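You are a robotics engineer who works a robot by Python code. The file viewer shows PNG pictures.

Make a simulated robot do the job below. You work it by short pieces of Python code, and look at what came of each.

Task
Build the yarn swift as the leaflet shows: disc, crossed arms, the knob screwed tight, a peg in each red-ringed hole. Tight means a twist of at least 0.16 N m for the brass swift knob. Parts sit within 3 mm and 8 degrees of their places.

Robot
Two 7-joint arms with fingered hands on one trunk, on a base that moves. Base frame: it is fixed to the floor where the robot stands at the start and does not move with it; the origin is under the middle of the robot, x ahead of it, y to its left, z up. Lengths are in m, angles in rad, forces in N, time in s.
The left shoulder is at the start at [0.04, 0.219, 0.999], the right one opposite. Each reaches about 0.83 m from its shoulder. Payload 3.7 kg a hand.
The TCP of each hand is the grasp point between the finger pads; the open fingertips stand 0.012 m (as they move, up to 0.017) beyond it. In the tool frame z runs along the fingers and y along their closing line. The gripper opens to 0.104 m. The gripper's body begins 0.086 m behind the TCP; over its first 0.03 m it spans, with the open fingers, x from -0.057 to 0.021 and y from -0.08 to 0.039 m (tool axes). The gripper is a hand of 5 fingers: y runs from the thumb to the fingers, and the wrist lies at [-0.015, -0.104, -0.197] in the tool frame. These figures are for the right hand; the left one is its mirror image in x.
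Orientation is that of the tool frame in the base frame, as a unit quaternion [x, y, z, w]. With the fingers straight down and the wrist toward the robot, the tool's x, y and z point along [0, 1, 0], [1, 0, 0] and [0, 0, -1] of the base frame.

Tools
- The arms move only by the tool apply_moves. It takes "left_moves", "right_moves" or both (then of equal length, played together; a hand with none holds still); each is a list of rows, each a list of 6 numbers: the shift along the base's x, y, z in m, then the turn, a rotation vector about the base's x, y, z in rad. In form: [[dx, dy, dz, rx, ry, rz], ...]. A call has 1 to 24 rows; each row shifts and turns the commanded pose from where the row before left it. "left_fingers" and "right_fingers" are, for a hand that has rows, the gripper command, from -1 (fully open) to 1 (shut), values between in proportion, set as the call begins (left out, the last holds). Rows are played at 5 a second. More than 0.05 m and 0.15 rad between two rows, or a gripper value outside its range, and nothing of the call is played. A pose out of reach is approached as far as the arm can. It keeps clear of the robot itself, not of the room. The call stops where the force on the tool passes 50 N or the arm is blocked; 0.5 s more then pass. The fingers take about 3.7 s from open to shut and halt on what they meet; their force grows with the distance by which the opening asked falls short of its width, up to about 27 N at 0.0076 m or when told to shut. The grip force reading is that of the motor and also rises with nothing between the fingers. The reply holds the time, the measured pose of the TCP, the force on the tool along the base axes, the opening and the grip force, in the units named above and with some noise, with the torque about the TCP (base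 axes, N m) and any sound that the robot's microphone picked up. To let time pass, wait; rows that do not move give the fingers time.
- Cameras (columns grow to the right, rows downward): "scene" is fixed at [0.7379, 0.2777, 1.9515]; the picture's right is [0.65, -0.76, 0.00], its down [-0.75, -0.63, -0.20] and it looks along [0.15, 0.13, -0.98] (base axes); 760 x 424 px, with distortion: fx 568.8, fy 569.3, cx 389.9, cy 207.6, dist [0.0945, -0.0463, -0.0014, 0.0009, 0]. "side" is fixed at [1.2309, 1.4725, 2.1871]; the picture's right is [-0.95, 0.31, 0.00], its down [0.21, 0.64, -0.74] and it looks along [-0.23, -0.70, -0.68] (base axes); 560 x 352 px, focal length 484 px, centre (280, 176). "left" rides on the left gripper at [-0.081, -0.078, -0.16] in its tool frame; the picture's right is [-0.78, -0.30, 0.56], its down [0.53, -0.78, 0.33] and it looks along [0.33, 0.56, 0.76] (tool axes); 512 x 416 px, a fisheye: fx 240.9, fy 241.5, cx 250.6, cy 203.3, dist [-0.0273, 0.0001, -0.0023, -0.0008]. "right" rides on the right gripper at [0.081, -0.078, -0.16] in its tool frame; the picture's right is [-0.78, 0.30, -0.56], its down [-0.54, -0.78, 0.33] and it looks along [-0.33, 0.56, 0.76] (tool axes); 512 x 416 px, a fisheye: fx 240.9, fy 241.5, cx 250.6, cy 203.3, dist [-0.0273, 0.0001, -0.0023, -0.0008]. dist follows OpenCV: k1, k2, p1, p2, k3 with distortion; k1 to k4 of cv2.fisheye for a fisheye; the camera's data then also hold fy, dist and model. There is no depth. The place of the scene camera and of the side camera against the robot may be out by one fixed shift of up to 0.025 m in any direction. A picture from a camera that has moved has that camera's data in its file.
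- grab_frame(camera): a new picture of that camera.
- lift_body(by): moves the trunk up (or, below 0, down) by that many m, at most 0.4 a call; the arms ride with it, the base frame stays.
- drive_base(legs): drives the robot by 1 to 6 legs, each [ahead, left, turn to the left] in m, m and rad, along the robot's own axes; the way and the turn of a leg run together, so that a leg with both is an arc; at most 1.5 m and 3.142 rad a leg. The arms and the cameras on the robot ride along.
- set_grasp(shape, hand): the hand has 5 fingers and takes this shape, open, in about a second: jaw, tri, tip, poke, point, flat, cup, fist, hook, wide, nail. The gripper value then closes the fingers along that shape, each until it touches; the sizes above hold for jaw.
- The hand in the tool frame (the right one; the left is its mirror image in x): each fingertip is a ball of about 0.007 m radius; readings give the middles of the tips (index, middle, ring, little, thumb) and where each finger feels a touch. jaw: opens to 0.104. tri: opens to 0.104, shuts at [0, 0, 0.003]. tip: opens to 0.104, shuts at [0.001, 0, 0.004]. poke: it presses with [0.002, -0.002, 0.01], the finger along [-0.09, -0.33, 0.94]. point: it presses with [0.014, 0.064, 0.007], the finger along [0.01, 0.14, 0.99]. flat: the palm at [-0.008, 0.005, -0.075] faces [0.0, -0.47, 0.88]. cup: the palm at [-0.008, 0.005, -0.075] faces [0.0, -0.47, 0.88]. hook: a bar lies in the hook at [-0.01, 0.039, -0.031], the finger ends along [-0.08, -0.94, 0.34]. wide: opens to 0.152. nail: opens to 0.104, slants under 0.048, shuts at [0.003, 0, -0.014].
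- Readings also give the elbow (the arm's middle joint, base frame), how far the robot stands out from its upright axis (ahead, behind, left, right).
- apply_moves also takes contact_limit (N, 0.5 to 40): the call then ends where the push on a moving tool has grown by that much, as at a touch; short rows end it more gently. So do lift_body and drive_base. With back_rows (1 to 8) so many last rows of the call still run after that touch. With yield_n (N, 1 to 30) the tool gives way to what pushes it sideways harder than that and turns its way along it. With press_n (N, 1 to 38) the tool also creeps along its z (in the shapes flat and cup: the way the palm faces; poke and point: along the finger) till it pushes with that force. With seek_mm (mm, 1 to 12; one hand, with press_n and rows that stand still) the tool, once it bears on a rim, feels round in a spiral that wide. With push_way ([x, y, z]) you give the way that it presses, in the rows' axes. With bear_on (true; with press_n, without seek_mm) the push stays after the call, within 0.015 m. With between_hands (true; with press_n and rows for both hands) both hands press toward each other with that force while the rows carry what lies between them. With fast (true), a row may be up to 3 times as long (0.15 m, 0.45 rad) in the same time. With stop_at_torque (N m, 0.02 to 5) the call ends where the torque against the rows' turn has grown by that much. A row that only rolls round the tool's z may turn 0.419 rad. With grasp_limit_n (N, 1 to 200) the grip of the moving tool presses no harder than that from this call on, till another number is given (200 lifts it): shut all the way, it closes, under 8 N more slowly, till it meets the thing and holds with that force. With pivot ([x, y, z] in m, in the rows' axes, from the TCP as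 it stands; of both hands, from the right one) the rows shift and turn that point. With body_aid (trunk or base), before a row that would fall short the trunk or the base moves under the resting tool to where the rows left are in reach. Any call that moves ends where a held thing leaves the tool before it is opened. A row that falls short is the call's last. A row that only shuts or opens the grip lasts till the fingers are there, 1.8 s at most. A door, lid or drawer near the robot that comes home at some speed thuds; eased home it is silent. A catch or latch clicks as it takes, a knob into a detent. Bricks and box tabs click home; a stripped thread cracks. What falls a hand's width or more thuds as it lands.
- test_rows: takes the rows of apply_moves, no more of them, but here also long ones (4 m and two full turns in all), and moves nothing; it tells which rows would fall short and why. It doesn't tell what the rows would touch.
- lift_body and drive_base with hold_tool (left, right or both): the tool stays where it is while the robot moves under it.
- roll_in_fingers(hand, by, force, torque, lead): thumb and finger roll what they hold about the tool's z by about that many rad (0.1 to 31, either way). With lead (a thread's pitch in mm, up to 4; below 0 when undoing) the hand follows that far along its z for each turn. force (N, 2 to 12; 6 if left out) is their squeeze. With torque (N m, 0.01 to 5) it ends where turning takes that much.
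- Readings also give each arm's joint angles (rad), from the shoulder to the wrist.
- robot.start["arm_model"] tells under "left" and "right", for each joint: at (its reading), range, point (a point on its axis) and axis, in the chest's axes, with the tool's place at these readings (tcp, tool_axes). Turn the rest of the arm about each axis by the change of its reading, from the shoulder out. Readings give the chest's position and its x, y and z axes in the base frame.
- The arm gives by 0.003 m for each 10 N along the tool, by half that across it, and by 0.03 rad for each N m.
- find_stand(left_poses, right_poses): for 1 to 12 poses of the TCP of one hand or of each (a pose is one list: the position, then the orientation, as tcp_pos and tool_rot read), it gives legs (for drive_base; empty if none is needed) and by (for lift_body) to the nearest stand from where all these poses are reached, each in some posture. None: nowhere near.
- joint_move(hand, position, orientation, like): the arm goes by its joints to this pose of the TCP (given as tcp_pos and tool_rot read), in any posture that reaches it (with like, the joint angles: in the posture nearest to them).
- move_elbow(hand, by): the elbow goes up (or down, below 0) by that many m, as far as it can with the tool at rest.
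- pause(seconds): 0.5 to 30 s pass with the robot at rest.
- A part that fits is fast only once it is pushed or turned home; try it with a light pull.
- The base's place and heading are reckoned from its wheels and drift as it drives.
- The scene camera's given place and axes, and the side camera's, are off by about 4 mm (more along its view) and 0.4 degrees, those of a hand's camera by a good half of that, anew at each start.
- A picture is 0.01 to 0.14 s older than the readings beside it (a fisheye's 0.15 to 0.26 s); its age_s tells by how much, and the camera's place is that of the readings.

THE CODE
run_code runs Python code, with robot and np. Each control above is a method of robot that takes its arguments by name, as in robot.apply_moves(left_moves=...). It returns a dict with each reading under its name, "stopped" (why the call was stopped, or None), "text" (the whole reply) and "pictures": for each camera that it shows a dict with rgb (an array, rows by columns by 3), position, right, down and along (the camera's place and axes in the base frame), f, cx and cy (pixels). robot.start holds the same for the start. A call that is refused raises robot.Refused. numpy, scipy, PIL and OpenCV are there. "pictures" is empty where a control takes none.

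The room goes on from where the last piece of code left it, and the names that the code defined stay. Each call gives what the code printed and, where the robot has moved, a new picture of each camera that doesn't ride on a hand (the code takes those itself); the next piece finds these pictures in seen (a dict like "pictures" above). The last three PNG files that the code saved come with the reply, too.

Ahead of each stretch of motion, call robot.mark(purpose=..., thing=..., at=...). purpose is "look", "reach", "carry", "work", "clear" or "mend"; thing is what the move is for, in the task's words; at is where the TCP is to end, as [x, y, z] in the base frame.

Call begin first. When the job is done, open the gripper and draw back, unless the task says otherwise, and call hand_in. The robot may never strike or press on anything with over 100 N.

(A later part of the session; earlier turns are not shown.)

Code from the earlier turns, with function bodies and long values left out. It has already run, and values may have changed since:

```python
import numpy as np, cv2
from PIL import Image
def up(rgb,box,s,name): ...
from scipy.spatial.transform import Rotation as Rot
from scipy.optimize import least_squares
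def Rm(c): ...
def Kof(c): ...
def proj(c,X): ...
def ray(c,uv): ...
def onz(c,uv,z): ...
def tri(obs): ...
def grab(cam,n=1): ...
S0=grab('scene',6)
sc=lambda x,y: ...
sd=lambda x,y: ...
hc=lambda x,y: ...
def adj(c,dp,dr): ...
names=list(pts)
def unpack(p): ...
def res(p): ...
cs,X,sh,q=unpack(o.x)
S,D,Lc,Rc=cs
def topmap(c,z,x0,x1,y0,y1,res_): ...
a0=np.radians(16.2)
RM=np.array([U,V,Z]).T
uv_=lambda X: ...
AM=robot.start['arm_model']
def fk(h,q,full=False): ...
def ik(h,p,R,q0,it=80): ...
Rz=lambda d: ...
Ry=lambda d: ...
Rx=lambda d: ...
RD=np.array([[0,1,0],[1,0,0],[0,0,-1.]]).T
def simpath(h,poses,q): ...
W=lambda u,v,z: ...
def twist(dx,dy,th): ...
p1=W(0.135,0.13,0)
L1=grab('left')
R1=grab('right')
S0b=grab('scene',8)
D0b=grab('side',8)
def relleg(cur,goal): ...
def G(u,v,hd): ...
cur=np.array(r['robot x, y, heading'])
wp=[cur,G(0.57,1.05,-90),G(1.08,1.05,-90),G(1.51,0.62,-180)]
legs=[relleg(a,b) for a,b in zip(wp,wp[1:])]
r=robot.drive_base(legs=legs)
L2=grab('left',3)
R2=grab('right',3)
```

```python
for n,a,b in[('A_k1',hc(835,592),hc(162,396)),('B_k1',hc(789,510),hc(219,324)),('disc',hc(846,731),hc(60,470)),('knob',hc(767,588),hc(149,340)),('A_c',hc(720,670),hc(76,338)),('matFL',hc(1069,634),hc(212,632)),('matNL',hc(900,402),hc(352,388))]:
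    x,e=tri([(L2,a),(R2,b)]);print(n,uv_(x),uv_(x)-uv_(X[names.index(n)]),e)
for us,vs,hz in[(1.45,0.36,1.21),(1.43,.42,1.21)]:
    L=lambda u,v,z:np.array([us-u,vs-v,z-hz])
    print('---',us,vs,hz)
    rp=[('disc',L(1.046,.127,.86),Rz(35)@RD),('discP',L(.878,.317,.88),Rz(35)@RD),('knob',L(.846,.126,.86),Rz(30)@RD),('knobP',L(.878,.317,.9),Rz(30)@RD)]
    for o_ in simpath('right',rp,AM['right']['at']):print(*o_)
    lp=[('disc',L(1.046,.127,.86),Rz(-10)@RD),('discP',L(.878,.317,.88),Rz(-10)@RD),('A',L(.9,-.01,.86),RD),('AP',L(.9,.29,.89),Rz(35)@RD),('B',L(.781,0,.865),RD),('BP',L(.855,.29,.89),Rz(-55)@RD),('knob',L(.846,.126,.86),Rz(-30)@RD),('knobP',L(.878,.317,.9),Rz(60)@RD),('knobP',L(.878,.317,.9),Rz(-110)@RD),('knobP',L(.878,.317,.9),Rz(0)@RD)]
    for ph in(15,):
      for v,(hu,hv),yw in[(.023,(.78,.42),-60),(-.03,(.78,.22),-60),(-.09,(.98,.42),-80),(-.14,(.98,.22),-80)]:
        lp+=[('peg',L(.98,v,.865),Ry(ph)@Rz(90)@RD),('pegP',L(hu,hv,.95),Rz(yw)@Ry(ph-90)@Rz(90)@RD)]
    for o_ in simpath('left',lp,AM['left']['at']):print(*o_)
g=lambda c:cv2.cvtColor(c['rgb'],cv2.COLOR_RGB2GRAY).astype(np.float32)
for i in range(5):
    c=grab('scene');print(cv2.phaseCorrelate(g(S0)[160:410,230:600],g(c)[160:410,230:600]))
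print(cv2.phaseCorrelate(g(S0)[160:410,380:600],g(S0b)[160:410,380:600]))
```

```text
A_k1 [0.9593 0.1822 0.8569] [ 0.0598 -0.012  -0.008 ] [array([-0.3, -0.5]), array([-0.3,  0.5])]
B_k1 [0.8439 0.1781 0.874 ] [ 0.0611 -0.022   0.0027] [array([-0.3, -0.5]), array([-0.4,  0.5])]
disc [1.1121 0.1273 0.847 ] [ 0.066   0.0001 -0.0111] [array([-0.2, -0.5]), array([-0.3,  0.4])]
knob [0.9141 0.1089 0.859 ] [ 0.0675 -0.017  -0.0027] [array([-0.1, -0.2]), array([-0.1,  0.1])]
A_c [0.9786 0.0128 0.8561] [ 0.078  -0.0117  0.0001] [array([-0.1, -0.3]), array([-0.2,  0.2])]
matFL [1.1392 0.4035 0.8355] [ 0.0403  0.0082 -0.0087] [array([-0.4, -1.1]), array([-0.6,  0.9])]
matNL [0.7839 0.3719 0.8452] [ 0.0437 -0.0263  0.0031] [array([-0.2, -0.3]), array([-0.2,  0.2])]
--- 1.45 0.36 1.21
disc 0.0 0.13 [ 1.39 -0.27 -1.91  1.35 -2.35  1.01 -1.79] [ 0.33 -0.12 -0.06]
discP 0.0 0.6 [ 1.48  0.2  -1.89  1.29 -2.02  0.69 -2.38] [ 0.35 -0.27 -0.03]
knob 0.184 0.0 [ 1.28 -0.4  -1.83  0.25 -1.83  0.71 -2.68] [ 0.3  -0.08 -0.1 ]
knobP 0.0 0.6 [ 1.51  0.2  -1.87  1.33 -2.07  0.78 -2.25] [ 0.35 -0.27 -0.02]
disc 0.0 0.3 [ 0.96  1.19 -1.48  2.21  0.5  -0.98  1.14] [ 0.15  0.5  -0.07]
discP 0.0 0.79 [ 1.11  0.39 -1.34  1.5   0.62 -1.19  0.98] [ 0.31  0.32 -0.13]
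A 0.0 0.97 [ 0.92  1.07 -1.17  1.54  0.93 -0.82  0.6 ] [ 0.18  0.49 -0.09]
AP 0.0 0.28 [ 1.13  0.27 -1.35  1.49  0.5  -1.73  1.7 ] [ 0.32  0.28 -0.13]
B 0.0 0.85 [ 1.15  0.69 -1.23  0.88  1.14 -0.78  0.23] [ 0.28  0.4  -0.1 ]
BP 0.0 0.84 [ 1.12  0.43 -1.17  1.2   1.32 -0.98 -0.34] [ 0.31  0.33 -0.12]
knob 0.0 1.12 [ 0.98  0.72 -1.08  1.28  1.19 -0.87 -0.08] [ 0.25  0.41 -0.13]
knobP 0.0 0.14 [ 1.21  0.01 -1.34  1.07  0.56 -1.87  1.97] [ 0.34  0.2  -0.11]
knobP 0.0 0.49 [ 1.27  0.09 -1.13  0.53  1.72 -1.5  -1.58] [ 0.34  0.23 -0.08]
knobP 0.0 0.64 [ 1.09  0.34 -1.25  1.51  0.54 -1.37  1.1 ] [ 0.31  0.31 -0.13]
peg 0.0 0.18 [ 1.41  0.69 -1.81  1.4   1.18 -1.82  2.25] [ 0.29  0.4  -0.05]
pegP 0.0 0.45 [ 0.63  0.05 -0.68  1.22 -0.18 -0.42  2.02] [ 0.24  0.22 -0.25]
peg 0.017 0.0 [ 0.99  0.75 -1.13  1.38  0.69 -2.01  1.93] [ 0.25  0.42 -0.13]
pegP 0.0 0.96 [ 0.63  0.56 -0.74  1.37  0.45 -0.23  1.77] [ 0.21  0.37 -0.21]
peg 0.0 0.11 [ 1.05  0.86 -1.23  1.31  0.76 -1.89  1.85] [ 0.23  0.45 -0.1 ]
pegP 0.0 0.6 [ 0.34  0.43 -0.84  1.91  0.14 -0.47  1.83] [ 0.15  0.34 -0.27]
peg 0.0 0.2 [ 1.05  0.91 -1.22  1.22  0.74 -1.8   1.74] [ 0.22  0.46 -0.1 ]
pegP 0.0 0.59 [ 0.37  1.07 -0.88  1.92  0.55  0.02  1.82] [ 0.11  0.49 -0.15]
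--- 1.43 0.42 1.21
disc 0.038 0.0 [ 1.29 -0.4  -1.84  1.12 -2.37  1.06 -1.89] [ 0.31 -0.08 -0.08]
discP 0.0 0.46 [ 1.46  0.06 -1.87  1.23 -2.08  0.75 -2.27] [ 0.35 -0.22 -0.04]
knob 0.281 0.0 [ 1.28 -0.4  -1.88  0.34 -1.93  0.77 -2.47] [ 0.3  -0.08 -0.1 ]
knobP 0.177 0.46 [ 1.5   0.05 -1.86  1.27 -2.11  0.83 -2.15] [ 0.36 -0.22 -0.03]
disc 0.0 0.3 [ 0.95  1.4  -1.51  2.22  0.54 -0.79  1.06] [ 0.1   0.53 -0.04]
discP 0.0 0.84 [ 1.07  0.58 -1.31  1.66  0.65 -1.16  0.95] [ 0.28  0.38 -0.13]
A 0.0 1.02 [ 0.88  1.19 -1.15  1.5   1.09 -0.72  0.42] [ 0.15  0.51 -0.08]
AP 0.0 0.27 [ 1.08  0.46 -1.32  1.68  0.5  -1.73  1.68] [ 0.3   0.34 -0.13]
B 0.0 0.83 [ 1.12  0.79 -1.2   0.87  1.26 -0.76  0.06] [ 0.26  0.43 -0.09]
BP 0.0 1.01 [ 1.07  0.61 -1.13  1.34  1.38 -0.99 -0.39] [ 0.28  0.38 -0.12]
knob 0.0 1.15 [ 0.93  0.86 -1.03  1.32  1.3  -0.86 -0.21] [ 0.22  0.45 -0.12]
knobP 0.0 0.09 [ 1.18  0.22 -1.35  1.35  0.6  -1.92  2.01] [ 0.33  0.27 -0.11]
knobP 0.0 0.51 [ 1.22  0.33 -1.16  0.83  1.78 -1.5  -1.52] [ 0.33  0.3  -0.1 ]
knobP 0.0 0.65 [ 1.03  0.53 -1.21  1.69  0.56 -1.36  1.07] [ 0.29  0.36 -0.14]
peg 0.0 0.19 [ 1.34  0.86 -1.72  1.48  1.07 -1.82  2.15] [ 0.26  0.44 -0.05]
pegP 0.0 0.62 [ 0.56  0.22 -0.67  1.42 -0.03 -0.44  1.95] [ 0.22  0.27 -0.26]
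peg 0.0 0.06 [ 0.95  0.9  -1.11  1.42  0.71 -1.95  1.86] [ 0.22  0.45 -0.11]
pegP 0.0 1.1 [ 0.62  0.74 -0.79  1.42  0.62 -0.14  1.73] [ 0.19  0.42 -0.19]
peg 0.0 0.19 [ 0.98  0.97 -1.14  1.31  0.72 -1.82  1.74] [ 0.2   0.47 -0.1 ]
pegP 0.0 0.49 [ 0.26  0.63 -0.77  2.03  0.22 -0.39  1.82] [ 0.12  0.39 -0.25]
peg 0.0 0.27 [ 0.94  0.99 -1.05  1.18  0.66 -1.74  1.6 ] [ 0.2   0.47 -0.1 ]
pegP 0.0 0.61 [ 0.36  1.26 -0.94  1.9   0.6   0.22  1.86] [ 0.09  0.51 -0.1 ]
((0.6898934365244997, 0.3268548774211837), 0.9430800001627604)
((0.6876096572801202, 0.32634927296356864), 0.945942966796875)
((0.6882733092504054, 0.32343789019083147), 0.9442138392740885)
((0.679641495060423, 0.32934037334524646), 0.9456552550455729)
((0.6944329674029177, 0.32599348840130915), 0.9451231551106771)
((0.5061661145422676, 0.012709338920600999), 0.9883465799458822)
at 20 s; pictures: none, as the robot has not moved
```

```python
ob=[('A_k1',hc(835,592),hc(162,396)),('B_k1',hc(789,510),hc(219,324)),('disc',hc(846,731),hc(60,470)),('knob',hc(767,588),hc(149,340)),('A_c',hc(720,670),hc(76,338)),('matFL',hc(1069,634),hc(212,632)),('matNL',hc(900,402),hc(352,388))]
Xw=X.copy()
def Tw(p,x):return x@Rz(np.degrees(p[2])).T+np.array([p[0],p[1],0])
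o=least_squares(lambda p:np.concatenate([np.r_[proj(L2,Tw(p,Xw[names.index(n)]))[0]-a,proj(R2,Tw(p,Xw[names.index(n)]))[0]-b] for n,a,b in ob]),[0,0,0.]);drift=o.x;print(drift,np.abs(o.fun).max())
cur=np.array(r['robot x, y, heading'])
print('true',uv_((np.r_[cur[:2]-drift[:2],0])@Rz(np.degrees(drift[2]))),np.degrees(cur[2]-drift[2]-a0))
gw=G(1.44,0.39,-180);gr=np.r_[Tw(drift,np.r_[gw[:2],0])[:2],gw[2]+drift[2]]
leg=relleg(cur,gr);print(leg)
robot.mark(purpose='reach',thing='disc (last leg to the stand at the table)',at=list(Tw(drift,W(1.0,-0.037,1.37))))
r=robot.drive_base(legs=[leg]);print(r['text'])
L3=grab('left',4);R3=grab('right',4)
up(L3['rgb'],(0,0,512,416),2.5,'a.png');up(R3['rgb'],(0,0,512,416),2.5,'b.png')
```

```text
[ 0.1084 -0.07    0.0974] 1.18156276763645
true [1.5103 0.5861 0.    ] -183.8122487463108
[0.06378554764205874, 0.19838234710271285, 0.06653629252814941]
t: 22.4
left_tcp_pos: [1.0447, 0.2656, 1.3679]
left_tool_rot: [0.826, -0.563, -0.001, -0.003]
left_wrist_force: [-0.1, -1.1, 0.0]
left_wrist_torque: [0.0, -0.02, -0.01]
left_grip_width: 0.1037
left_grip_force: 0.1
left_shape: jaw
left_fingertips: [[-0.0059, 0.058, 0.0031], [0.0106, 0.0588, 0.004], [0.0279, 0.06, -0.0006], [0.0429, 0.0567, -0.0188], [-0.0002, -0.0588, 0.0017]]
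left_joint angles: [2.11, 1.0, -0.998, 1.272, 1.358, -2.012, 0.209]
left_elbow: [1.2895, 0.3132, 1.3125]
right_tcp_pos: [0.9123, 0.6365, 1.3711]
right_tool_rot: [0.827, -0.563, -0.002, -0.002]
right_wrist_force: [0.6, -0.3, 0.0]
right_wrist_torque: [0.03, 0.07, 0.01]
right_grip_width: 0.1038
right_grip_force: 0.1
right_shape: jaw
right_fingertips: [[0.0055, 0.0581, 0.0029], [-0.0111, 0.058, 0.0045], [-0.0274, 0.0584, 0.0001], [-0.043, 0.056, -0.019], [0.0008, -0.0593, 0.0021]]
right_joint angles: [2.286, 0.098, -1.257, 1.271, -1.599, 1.897, -1.962]
right_elbow: [0.9531, 0.9421, 1.4209]
trunk travel left (down, up): [-0.445, 0.026]
robot x, y, heading: [1.2944, 0.8288, -2.763]
stands out: [0.516, 0.31, 0.553, 0.298]
chest position: [1.2948, 0.823, 1.2086]
chest axes: [[-0.9307, -0.3659, -0.0025], [0.3659, -0.9307, -0.0037], [-0.001, -0.0044, 1.0]]
at 22 s; pictures: scene, side, a.png, b.png
```

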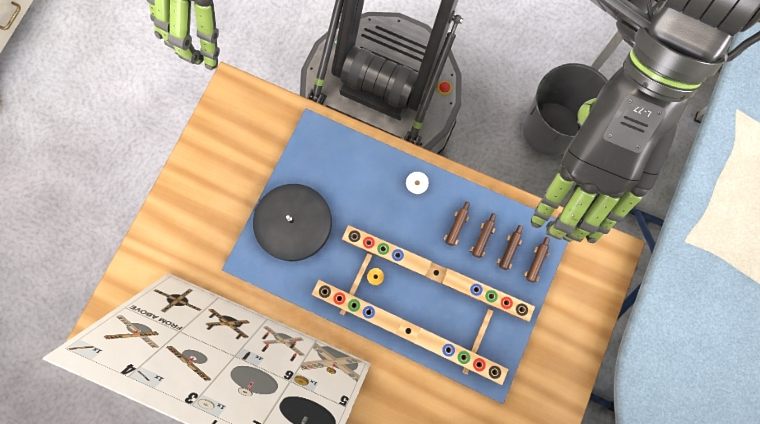

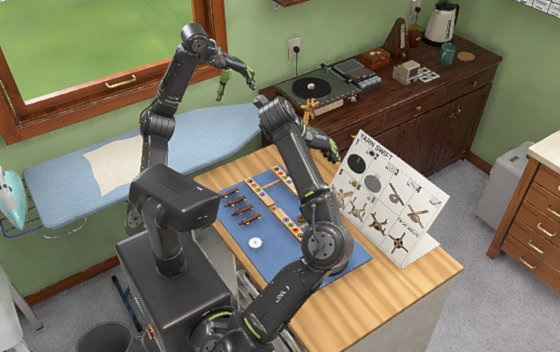

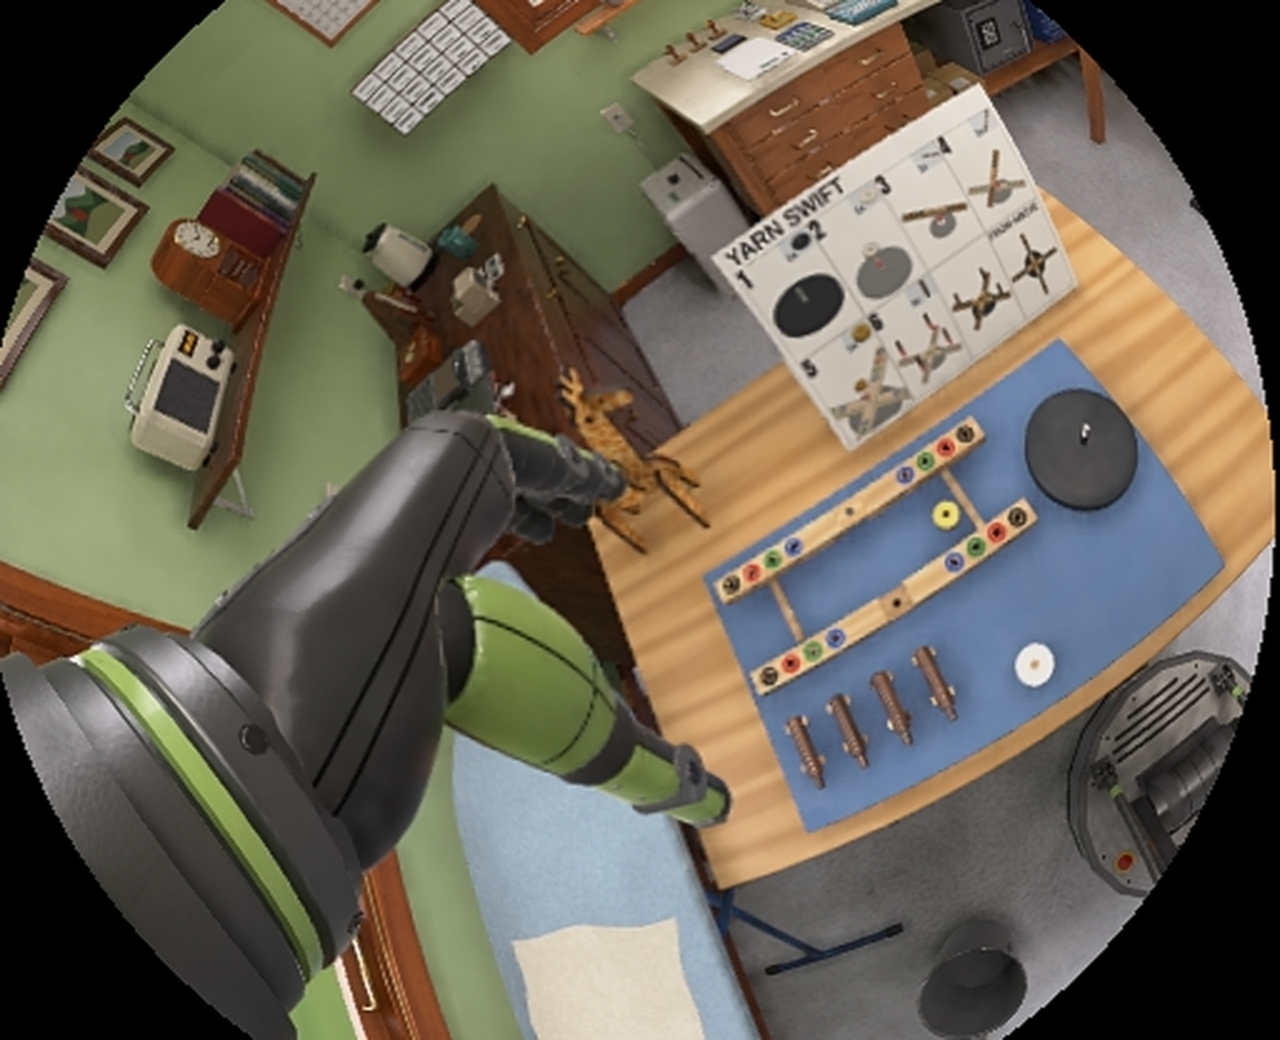

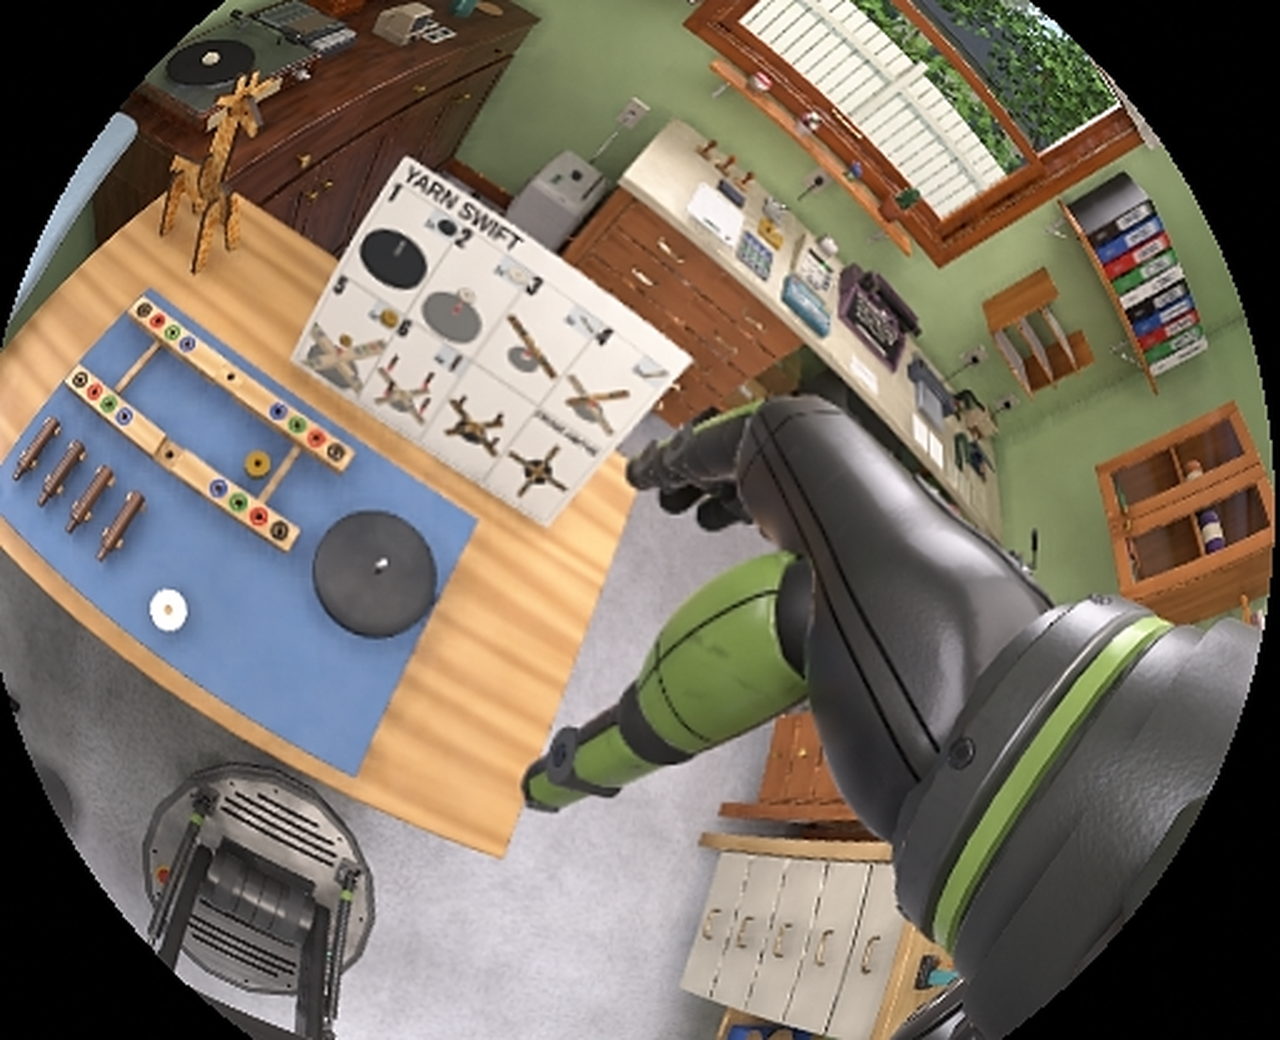

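```python
for i in range(4):
    c=grab('left');print(c['position'],c['along'],c['right'],c['age_s'])
print(c['rd'])
last=r
bx,by,bh=r['robot x, y, heading'];RB=Rz(np.degrees(bh));OB=np.array([bx,by,0.])
toB=lambda p:np.array(p)@RB.T+OB
toF=lambda p:(np.array(p)-OB)@RB
def camF(c):
    c=dict(c);R=Rm(c)@RB;c['position']=toF(c['position']);c['right'],c['down'],c['along']=R;return c
def camW(c,p):
    c=dict(c);R=Rm(c)@Rz(np.degrees(p[2])).T;c['position']=Tw(p,c['position']);c['right'],c['down'],c['along']=R;return c
S3=grab('scene',8);D3=grab('side',8)
print(S3['position'],S3['along'],S0['position'])
ob=[('A_k1',hc(1018,516),hc(279,531)),('B_k1',hc(966,434),hc(336,452)),('A_k2',hc(769,676),hc(80,380)),('B_k2',hc(730,584),hc(144,310)),('disc',hc(1035,664),hc(168,610)),('knob',hc(946,514),hc(258,463))]
o=least_squares(lambda p:np.concatenate([np.r_[proj(L3,Tw(p,Xw[names.index(n)]))[0]-a,proj(R3,Tw(p,Xw[names.index(n)]))[0]-b] for n,a,b in ob]),drift);drift=o.x;print(drift,np.abs(o.fun).max())
XF={n:toF(Tw(drift,x)) for n,x in zip(names,Xw)}
for n in XF:print(n,XF[n])
SF=camF(camW(S,drift));SF['rgb']=S3['rgb'];DF=camF(camW(D,drift));DF['rgb']=D0b['rgb']
LF3=camF(L3);RF3=camF(R3)
Image.fromarray(np.vstack([topmap(c,0.866,0.33,0.72,-0.03,0.6,0.0005) for c in(SF,LF3)])).save('a.png')
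Image.fromarray(np.vstack([topmap(c,0.866,0.33,0.72,-0.03,0.6,0.0005) for c in(DF,RF3)])).save('b.png')
```

```text
[1.0869 0.3679 1.5294] [-0.3937 -0.5108 -0.7642] [-0.0089  0.8335 -0.5525] 0.201
[1.0869 0.3679 1.5294] [-0.3937 -0.5108 -0.7642] [-0.0089  0.8335 -0.5525] 0.201
[1.0869 0.3679 1.5294] [-0.3937 -0.5108 -0.7642] [-0.0089  0.8335 -0.5525] 0.201
[1.0869 0.3679 1.5294] [-0.3937 -0.5108 -0.7642] [-0.0089  0.8335 -0.5525] 0.201
{'stopped': None, 'text': 'taken', 'taken': ''}
[0.7381 0.2783 1.9515] [ 0.1524  0.1291 -0.9799] [0.7379 0.2777 1.9515]
[ 0.1088 -0.0775  0.1004] 1.0159639417259427
A_k1 [0.538  0.2056 0.8649]
A_k2 [0.5345 0.5446 0.866 ]
B_k1 [0.6547 0.2003 0.8713]
B_k2 [0.6568 0.5396 0.8711]
knob [0.5906 0.2742 0.8617]
disc [0.3911 0.2719 0.8581]
matNR [0.7001 0.5788 0.8473]
matFR [0.3438 0.5811 0.8443]
A_c [0.5362 0.3754 0.8559]
B_c [0.6559 0.3694 0.8726]
matNL [0.6982 0.0023 0.8421]
matFL [0.3395 0.0036 0.8441]
tFR [0.315  0.7142 0.8393]
at 22 s; pictures: a.png, b.png
```

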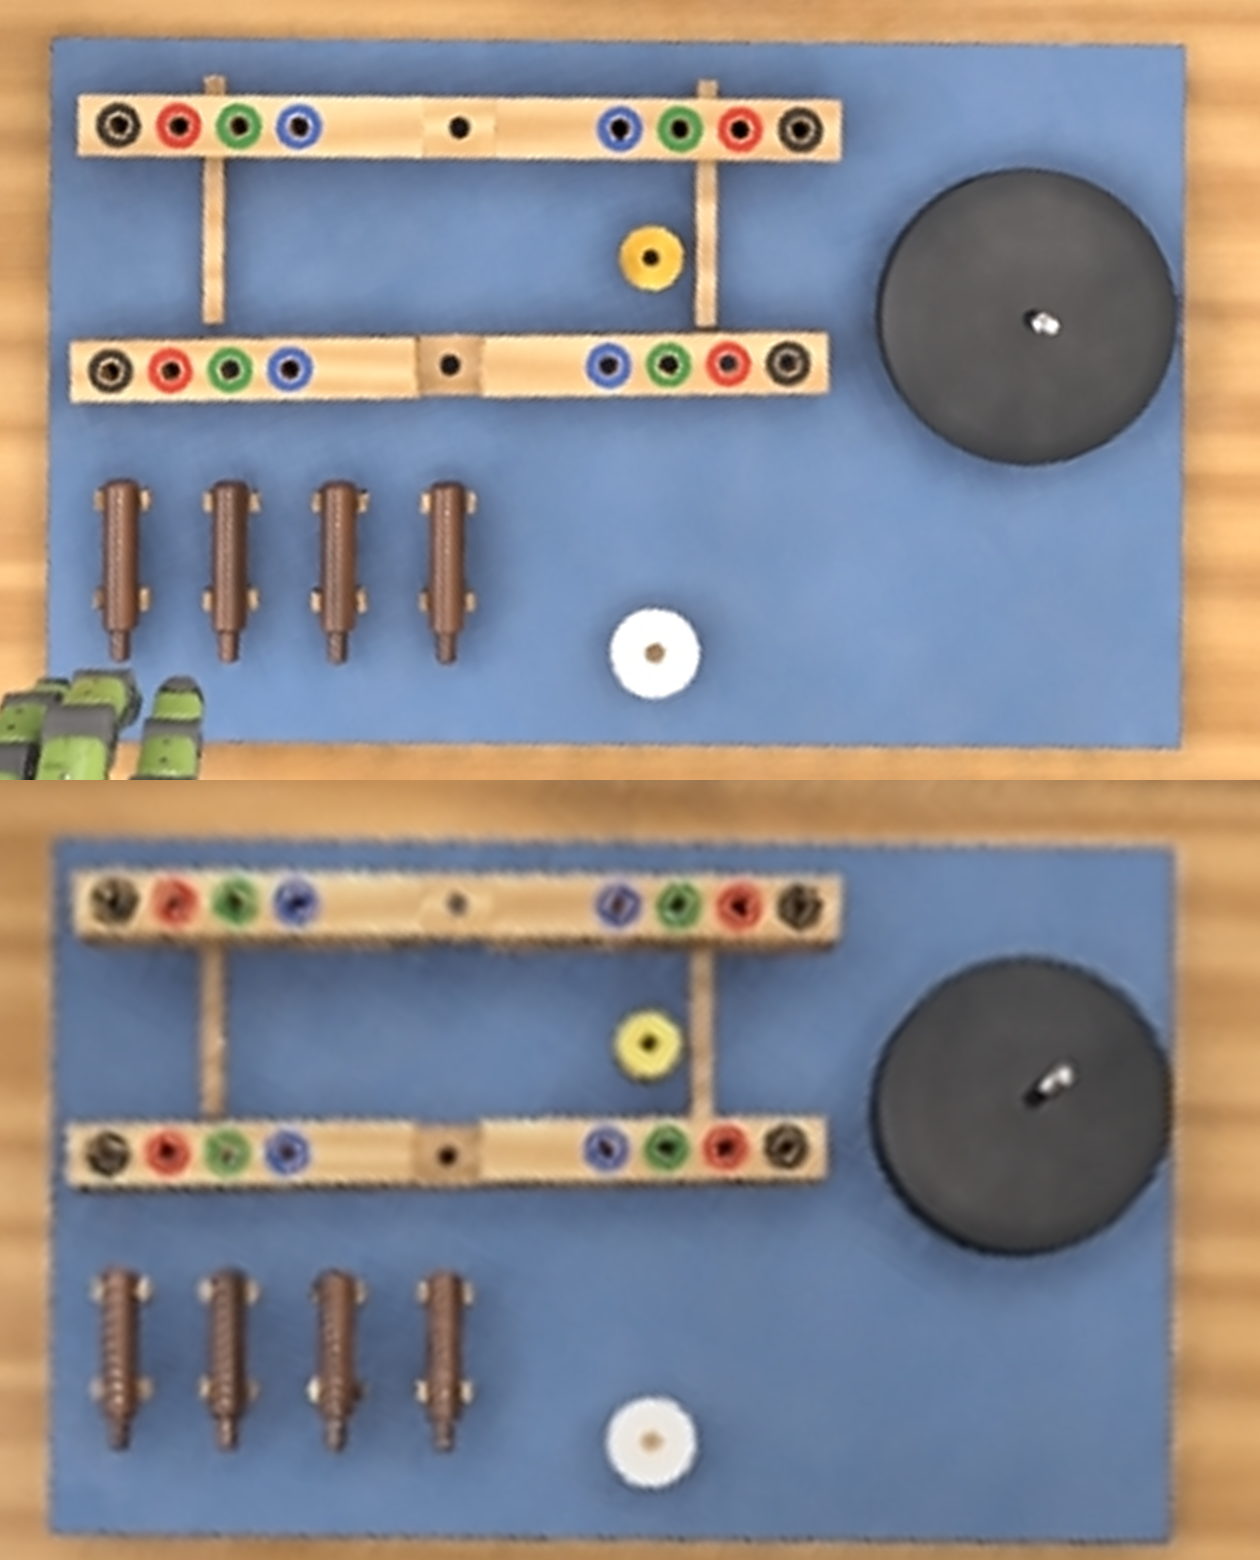

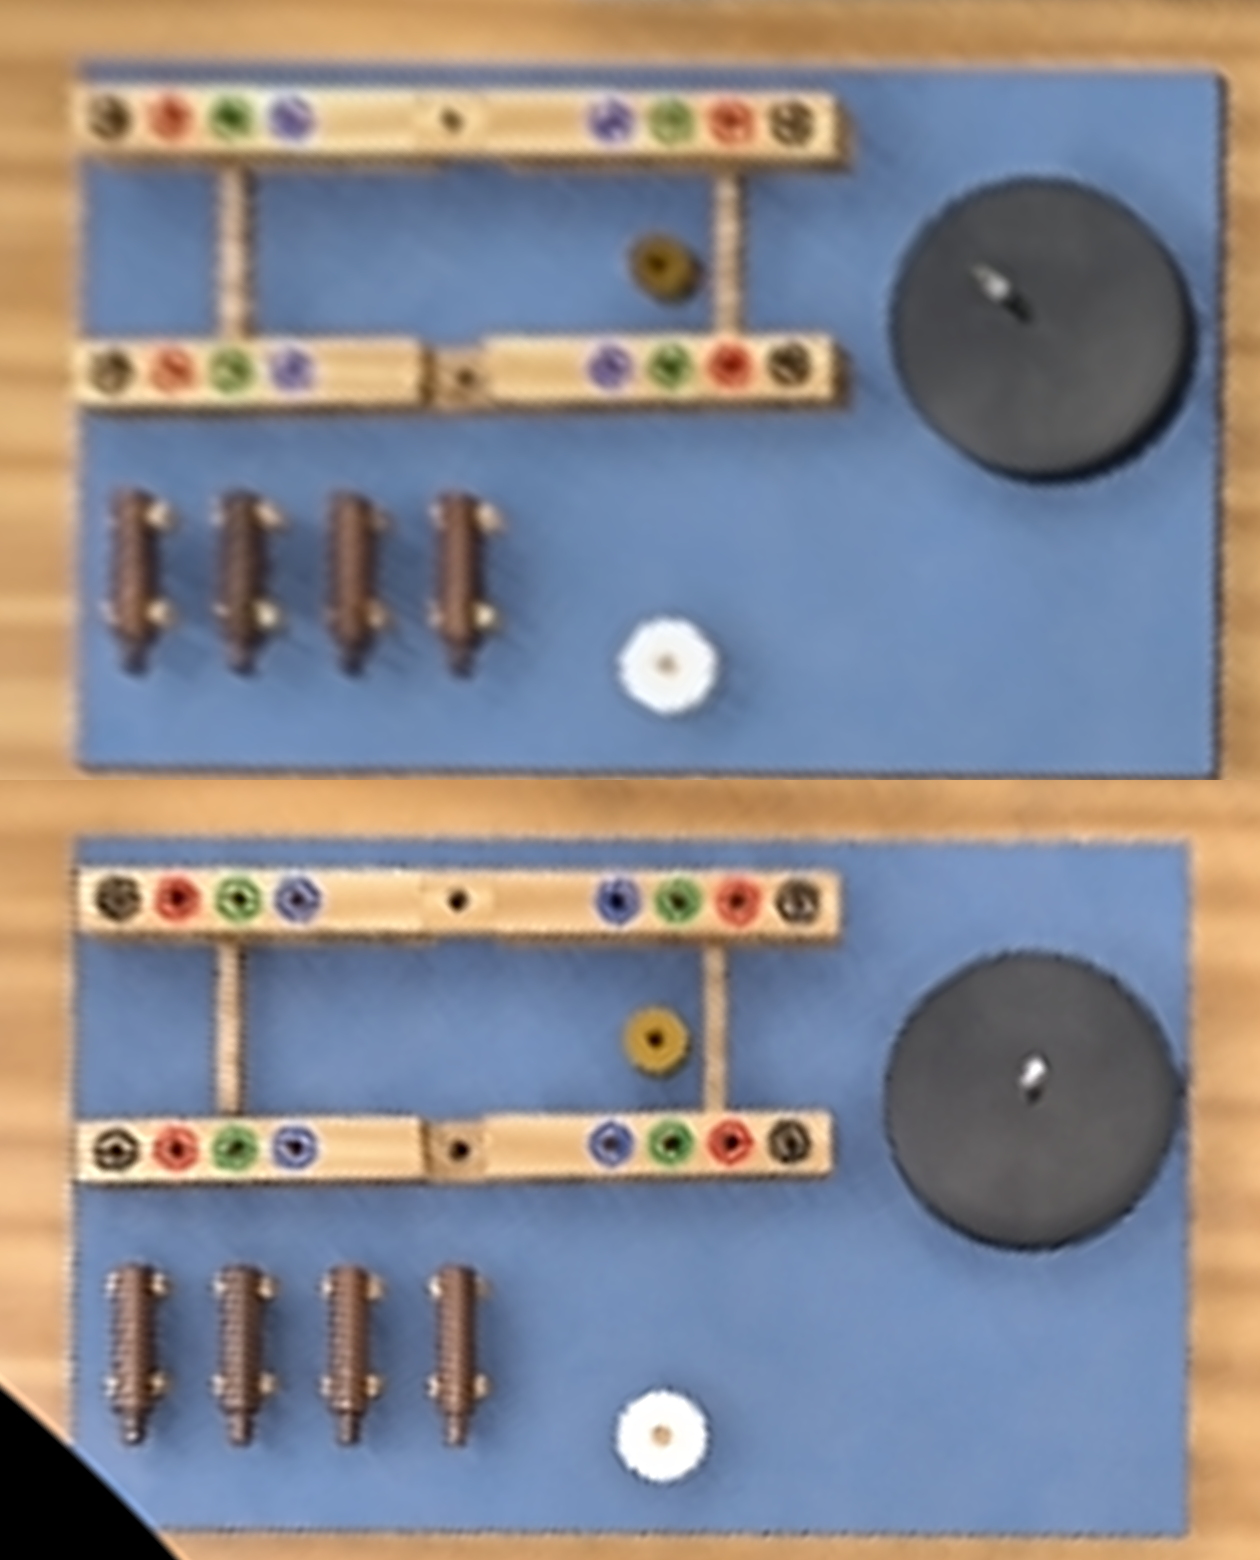

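```python
from scipy.spatial.transform import Slerp
def pose(h='left',r_=None):
    r_=r_ or last
    return toF(r_[h+'_tcp_pos']),RB.T@Rot.from_quat(r_[h+'_tool_rot']).as_matrix()
def mkrows(p0,R0_,wps,v=0.04,w=0.12,rad=0.05,ease=True,nmin=1):
    Ps=[np.array(p0,float)]+[np.array(p,float) for p,_ in wps];Rs=[R0_]
    for _,R in wps:Rs.append(Rs[-1] if R is None else R)
    n=len(Ps)-1;ts=np.linspace(0,n,200*n+1);Pa=np.array(Ps)
    lin=lambda t:np.array([np.interp(t,np.arange(n+1),Pa[:,k]) for k in range(3)]).T
    D_=lin(ts);ln=np.linalg.norm(np.diff(Pa,axis=0),axis=1)+1e-9
    for i in range(1,n):
        a=i-min(.5,rad/ln[i-1]);b=i+min(.5,rad/ln[i]);m=(ts>=a)&(ts<=b);s=((ts[m]-a)/(b-a))[:,None]
        D_[m]=(1-s)**2*lin(a)+2*s*(1-s)*Pa[i]+s*s*lin(b)
    sl=Slerp(np.arange(n+1),Rot.from_matrix(Rs));Rd=sl(ts)
    dd=np.maximum(np.linalg.norm(np.diff(D_,axis=0),axis=1)/v,(Rd[1:]*Rd[:-1].inv()).magnitude()/w)+1e-12
    cum=np.r_[0,np.cumsum(dd)];N=nmin
    while True:
        k=np.arange(N);wt=np.minimum(1,np.minimum(k+1,N-k)/3.) if ease else np.ones(N)
        if wt.sum()>=cum[-1]:break
        N+=1
    tt=np.clip(np.interp(np.r_[0,np.cumsum(wt)]/wt.sum()*cum[-1],cum,ts),0,n)
    Pk=np.array([np.interp(tt,ts,D_[:,k]) for k in range(3)]).T;Rk=sl(tt)
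    return np.c_[np.diff(Pk,axis=0)@RB.T,(Rk[1:]*Rk[:-1].inv()).as_rotvec()@RB.T].tolist()
SKIP=('tcp_pos','tool_rot','wrist_force','wrist_torque','_elbow','trunk travel','robot x','stands out','chest ','_shape')
def rep(h='left',r_=None):
    r_=r_ or last;p,R=pose(h,r_);oth='right' if h=='left' else 'left'
    print('>>',h,'p',p,'rot(zyx)',np.round(Rot.from_matrix(R@RD.T).as_euler('ZYX',degrees=True),2),'F',np.round(np.array(r_[h+'_wrist_force'])@RB,1),'T',np.round(np.array(r_[h+'_wrist_torque'])@RB,2),'elb',np.round(toF(r_[h+'_elbow']),2),'chest',toF(r_['chest position']),'stopped',r_['stopped'])
    print('   '+' | '.join(l for l in r_['text'].split('\n') if not l.startswith(oth) and not any(s in l.split(':')[0] for s in SKIP)))
def play(h,rows,fingers=None,**kw):
    global last
    for i in range(0,len(rows),24):
        a={h+'_moves':rows[i:i+24]}
        if fingers is not None and i==0:a[h+'_fingers']=float(fingers)
        last=robot.apply_moves(**a,**kw)
        if last['stopped']:break
    rep(h);return last
def go(wps,h='left',fingers=None,v=0.04,w=0.12,rad=0.05,ease=True,nmin=1,still=0,**kw):
    return play(h,mkrows(*pose(h),wps,v,w,rad,ease,nmin)+[[0.]*6]*still,fingers,**kw)
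def rel(d,n=1,h='left',rv=(0,0,0),fingers=None,still=0,**kw):
    return play(h,[np.r_[RB@np.array(d)/n,RB@np.array(rv)/n].tolist()]*n+[[0.]*6]*still,fingers,**kw)
def test(wps,h='left',**k):
    rows=mkrows(*pose(h),wps,ease=False,v=k.get('v',.06),w=k.get('w',.2));t=robot.test_rows(**{h+'_moves':rows});print(len(rows),t['text'])
def mark(purpose,thing,p):robot.mark(purpose=purpose,thing=thing,at=[float(x) for x in toB(p)])
gv=lambda wd:1-2*wd/0.104
HP=[LF3]
def hand(h='left',n=3):
    c=camF(grab(h,n));c['pose']=pose(h);c['tips']=np.array(last[h+'_fingertips']);return c
LF3['pose']=pose('left');RF3['pose']=pose('right')
mark('reach','disc',[0.391,0.270,0.860])
last=robot.set_grasp(shape='tri',hand='left');rep()
go([([0.40,0.31,1.02],RD)],fingers=gv(0.068))
H1=hand();up(H1['rgb'],(0,0,512,416),2.5,'a.png')
```

```text
>> left p [0.4394 0.4281 1.369 ] rot(zyx) [-0.25  0.09 -0.06] F [ 0.  -0.2  1. ] T [0.04 0.03 0.01] elb [0.2  0.48 1.31] chest [0.0006 0.0028 1.2081] stopped None
   t: 23.2 | left_grip_width: 0.1019 | left_grip_force: 0.1 | left_fingertips: [[-0.008, 0.0576, 0.0028], [0.0094, 0.0584, 0.0046], [0.0247, -0.0066, -0.0533], [0.0355, -0.0094, -0.0569], [-0.0002, -0.0588, 0.0017]] | left_joint angles: [2.11, 1.0, -0.997, 1.274, 1.358, -2.012, 0.209]
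>> left p [0.3997 0.3096 1.0222] rot(zyx) [-0.34  0.12 -0.22] F [-0.7 -0.6 -0.5] T [-0.04 -0.03  0.02] elb [0.09 0.53 1.21] chest [0.     0.0028 1.2077] stopped None
   t: 26.1 | left_grip_width: 0.0673 | left_grip_force: 0.0 | left_fingertips: [[-0.0081, 0.0409, 0.0044], [0.0093, 0.041, 0.0042], [0.0257, -0.0067, -0.0544], [0.0354, -0.0074, -0.0621], [0.0, -0.0421, 0.003]] | left_joint angles: [1.436, 1.478, -1.381, 2.347, 1.091, -1.215, 0.951] | left joints allow a turn about the tool's z of: [3.84, -1.92]
at 26 s; pictures: scene, side, a.png
```

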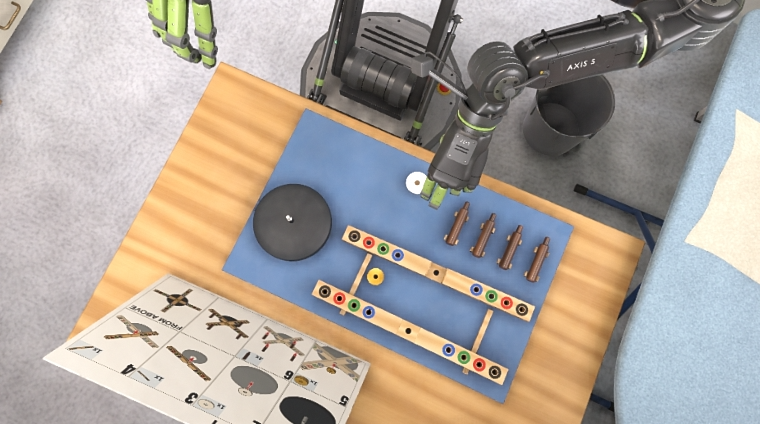

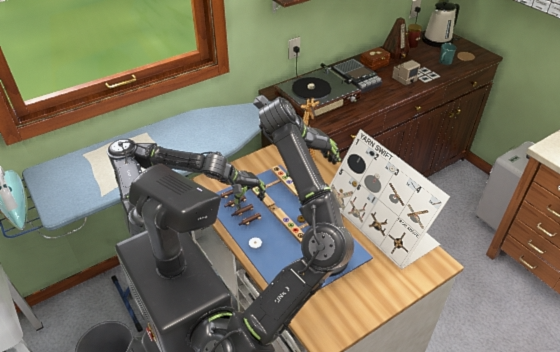

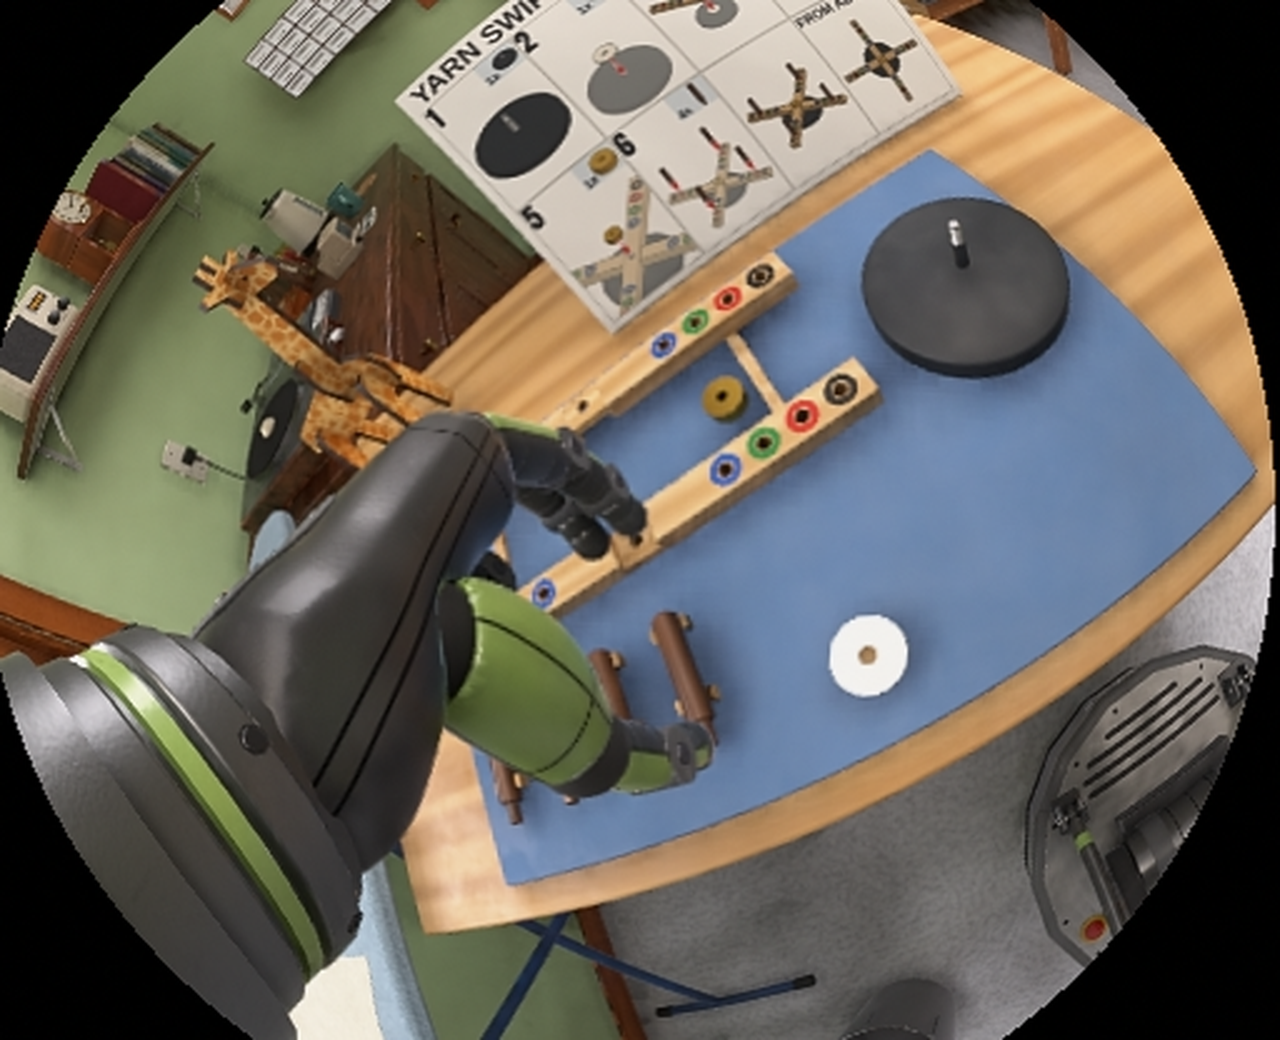

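```python
go([([0.392,0.272,0.905],RD)],v=0.03)
H2=hand();up(H2['rgb'],(0,0,512,416),2.5,'a.png')
def vview(c,X,half=0.04,n=600,upv=(0,0,1)):
    # virtual pinhole view aimed at X; returns a camera dict
    X=np.array(X,float);d=X-c['position'];L_=np.linalg.norm(d);d/=L_
    rt=np.cross(d,upv);rt/=np.linalg.norm(rt);dn=np.cross(d,rt)
    f=n/2/half*L_;g_=(np.arange(n)-(n-1)/2)/f;a,b=np.meshgrid(g_,g_)
    Pn=c['position']+d+a.reshape(-1,1)*rt+b.reshape(-1,1)*dn
    uv=proj(c,Pn).reshape(n,n,2).astype(np.float32)
    return dict(rgb=cv2.remap(c['rgb'],uv[...,0],uv[...,1],cv2.INTER_CUBIC),position=c['position'],right=rt,down=dn,along=d,f=f,cx=(n-1)/2,cy=(n-1)/2)
vs_=[vview(c,X_) for c in(H1,H2) for X_ in([0.562,0.086,0.88],XF['knob'],XF['disc'])]
def sheet(ims,name,nc=3):
    ims=[i['rgb'] if isinstance(i,dict) else i for i in ims]
    nc=min(nc,len(ims))
    while len(ims)%nc:ims.append(np.zeros_like(ims[0]))
    Image.fromarray(np.vstack([np.hstack(ims[i:i+nc]) for i in range(0,len(ims),nc)])).save(name)
sheet(vs_,'b.png')
```

```text
>> left p [0.3901 0.2718 0.9043] rot(zyx) [ 0.16 -0.09  0.06] F [ 0.1 -0.  -0.2] T [-0.02 -0.   -0.01] elb [0.13 0.52 1.17] chest [0.0002 0.0026 1.2077] stopped None
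   t: 28.6 | left_grip_width: 0.0673 | left_grip_force: 0.0 | left_fingertips: [[-0.0081, 0.0409, 0.0044], [0.0093, 0.041, 0.0042], [0.0257, -0.0067, -0.0544], [0.0354, -0.0074, -0.0621], [0.0, -0.0421, 0.003]] | left_joint angles: [1.218, 1.335, -1.63, 2.353, 0.585, -1.093, 1.295] | left joints allow a turn about the tool's z of: [4.014, -1.745]
at 29 s; pictures: scene, side, a.png, b.png
```

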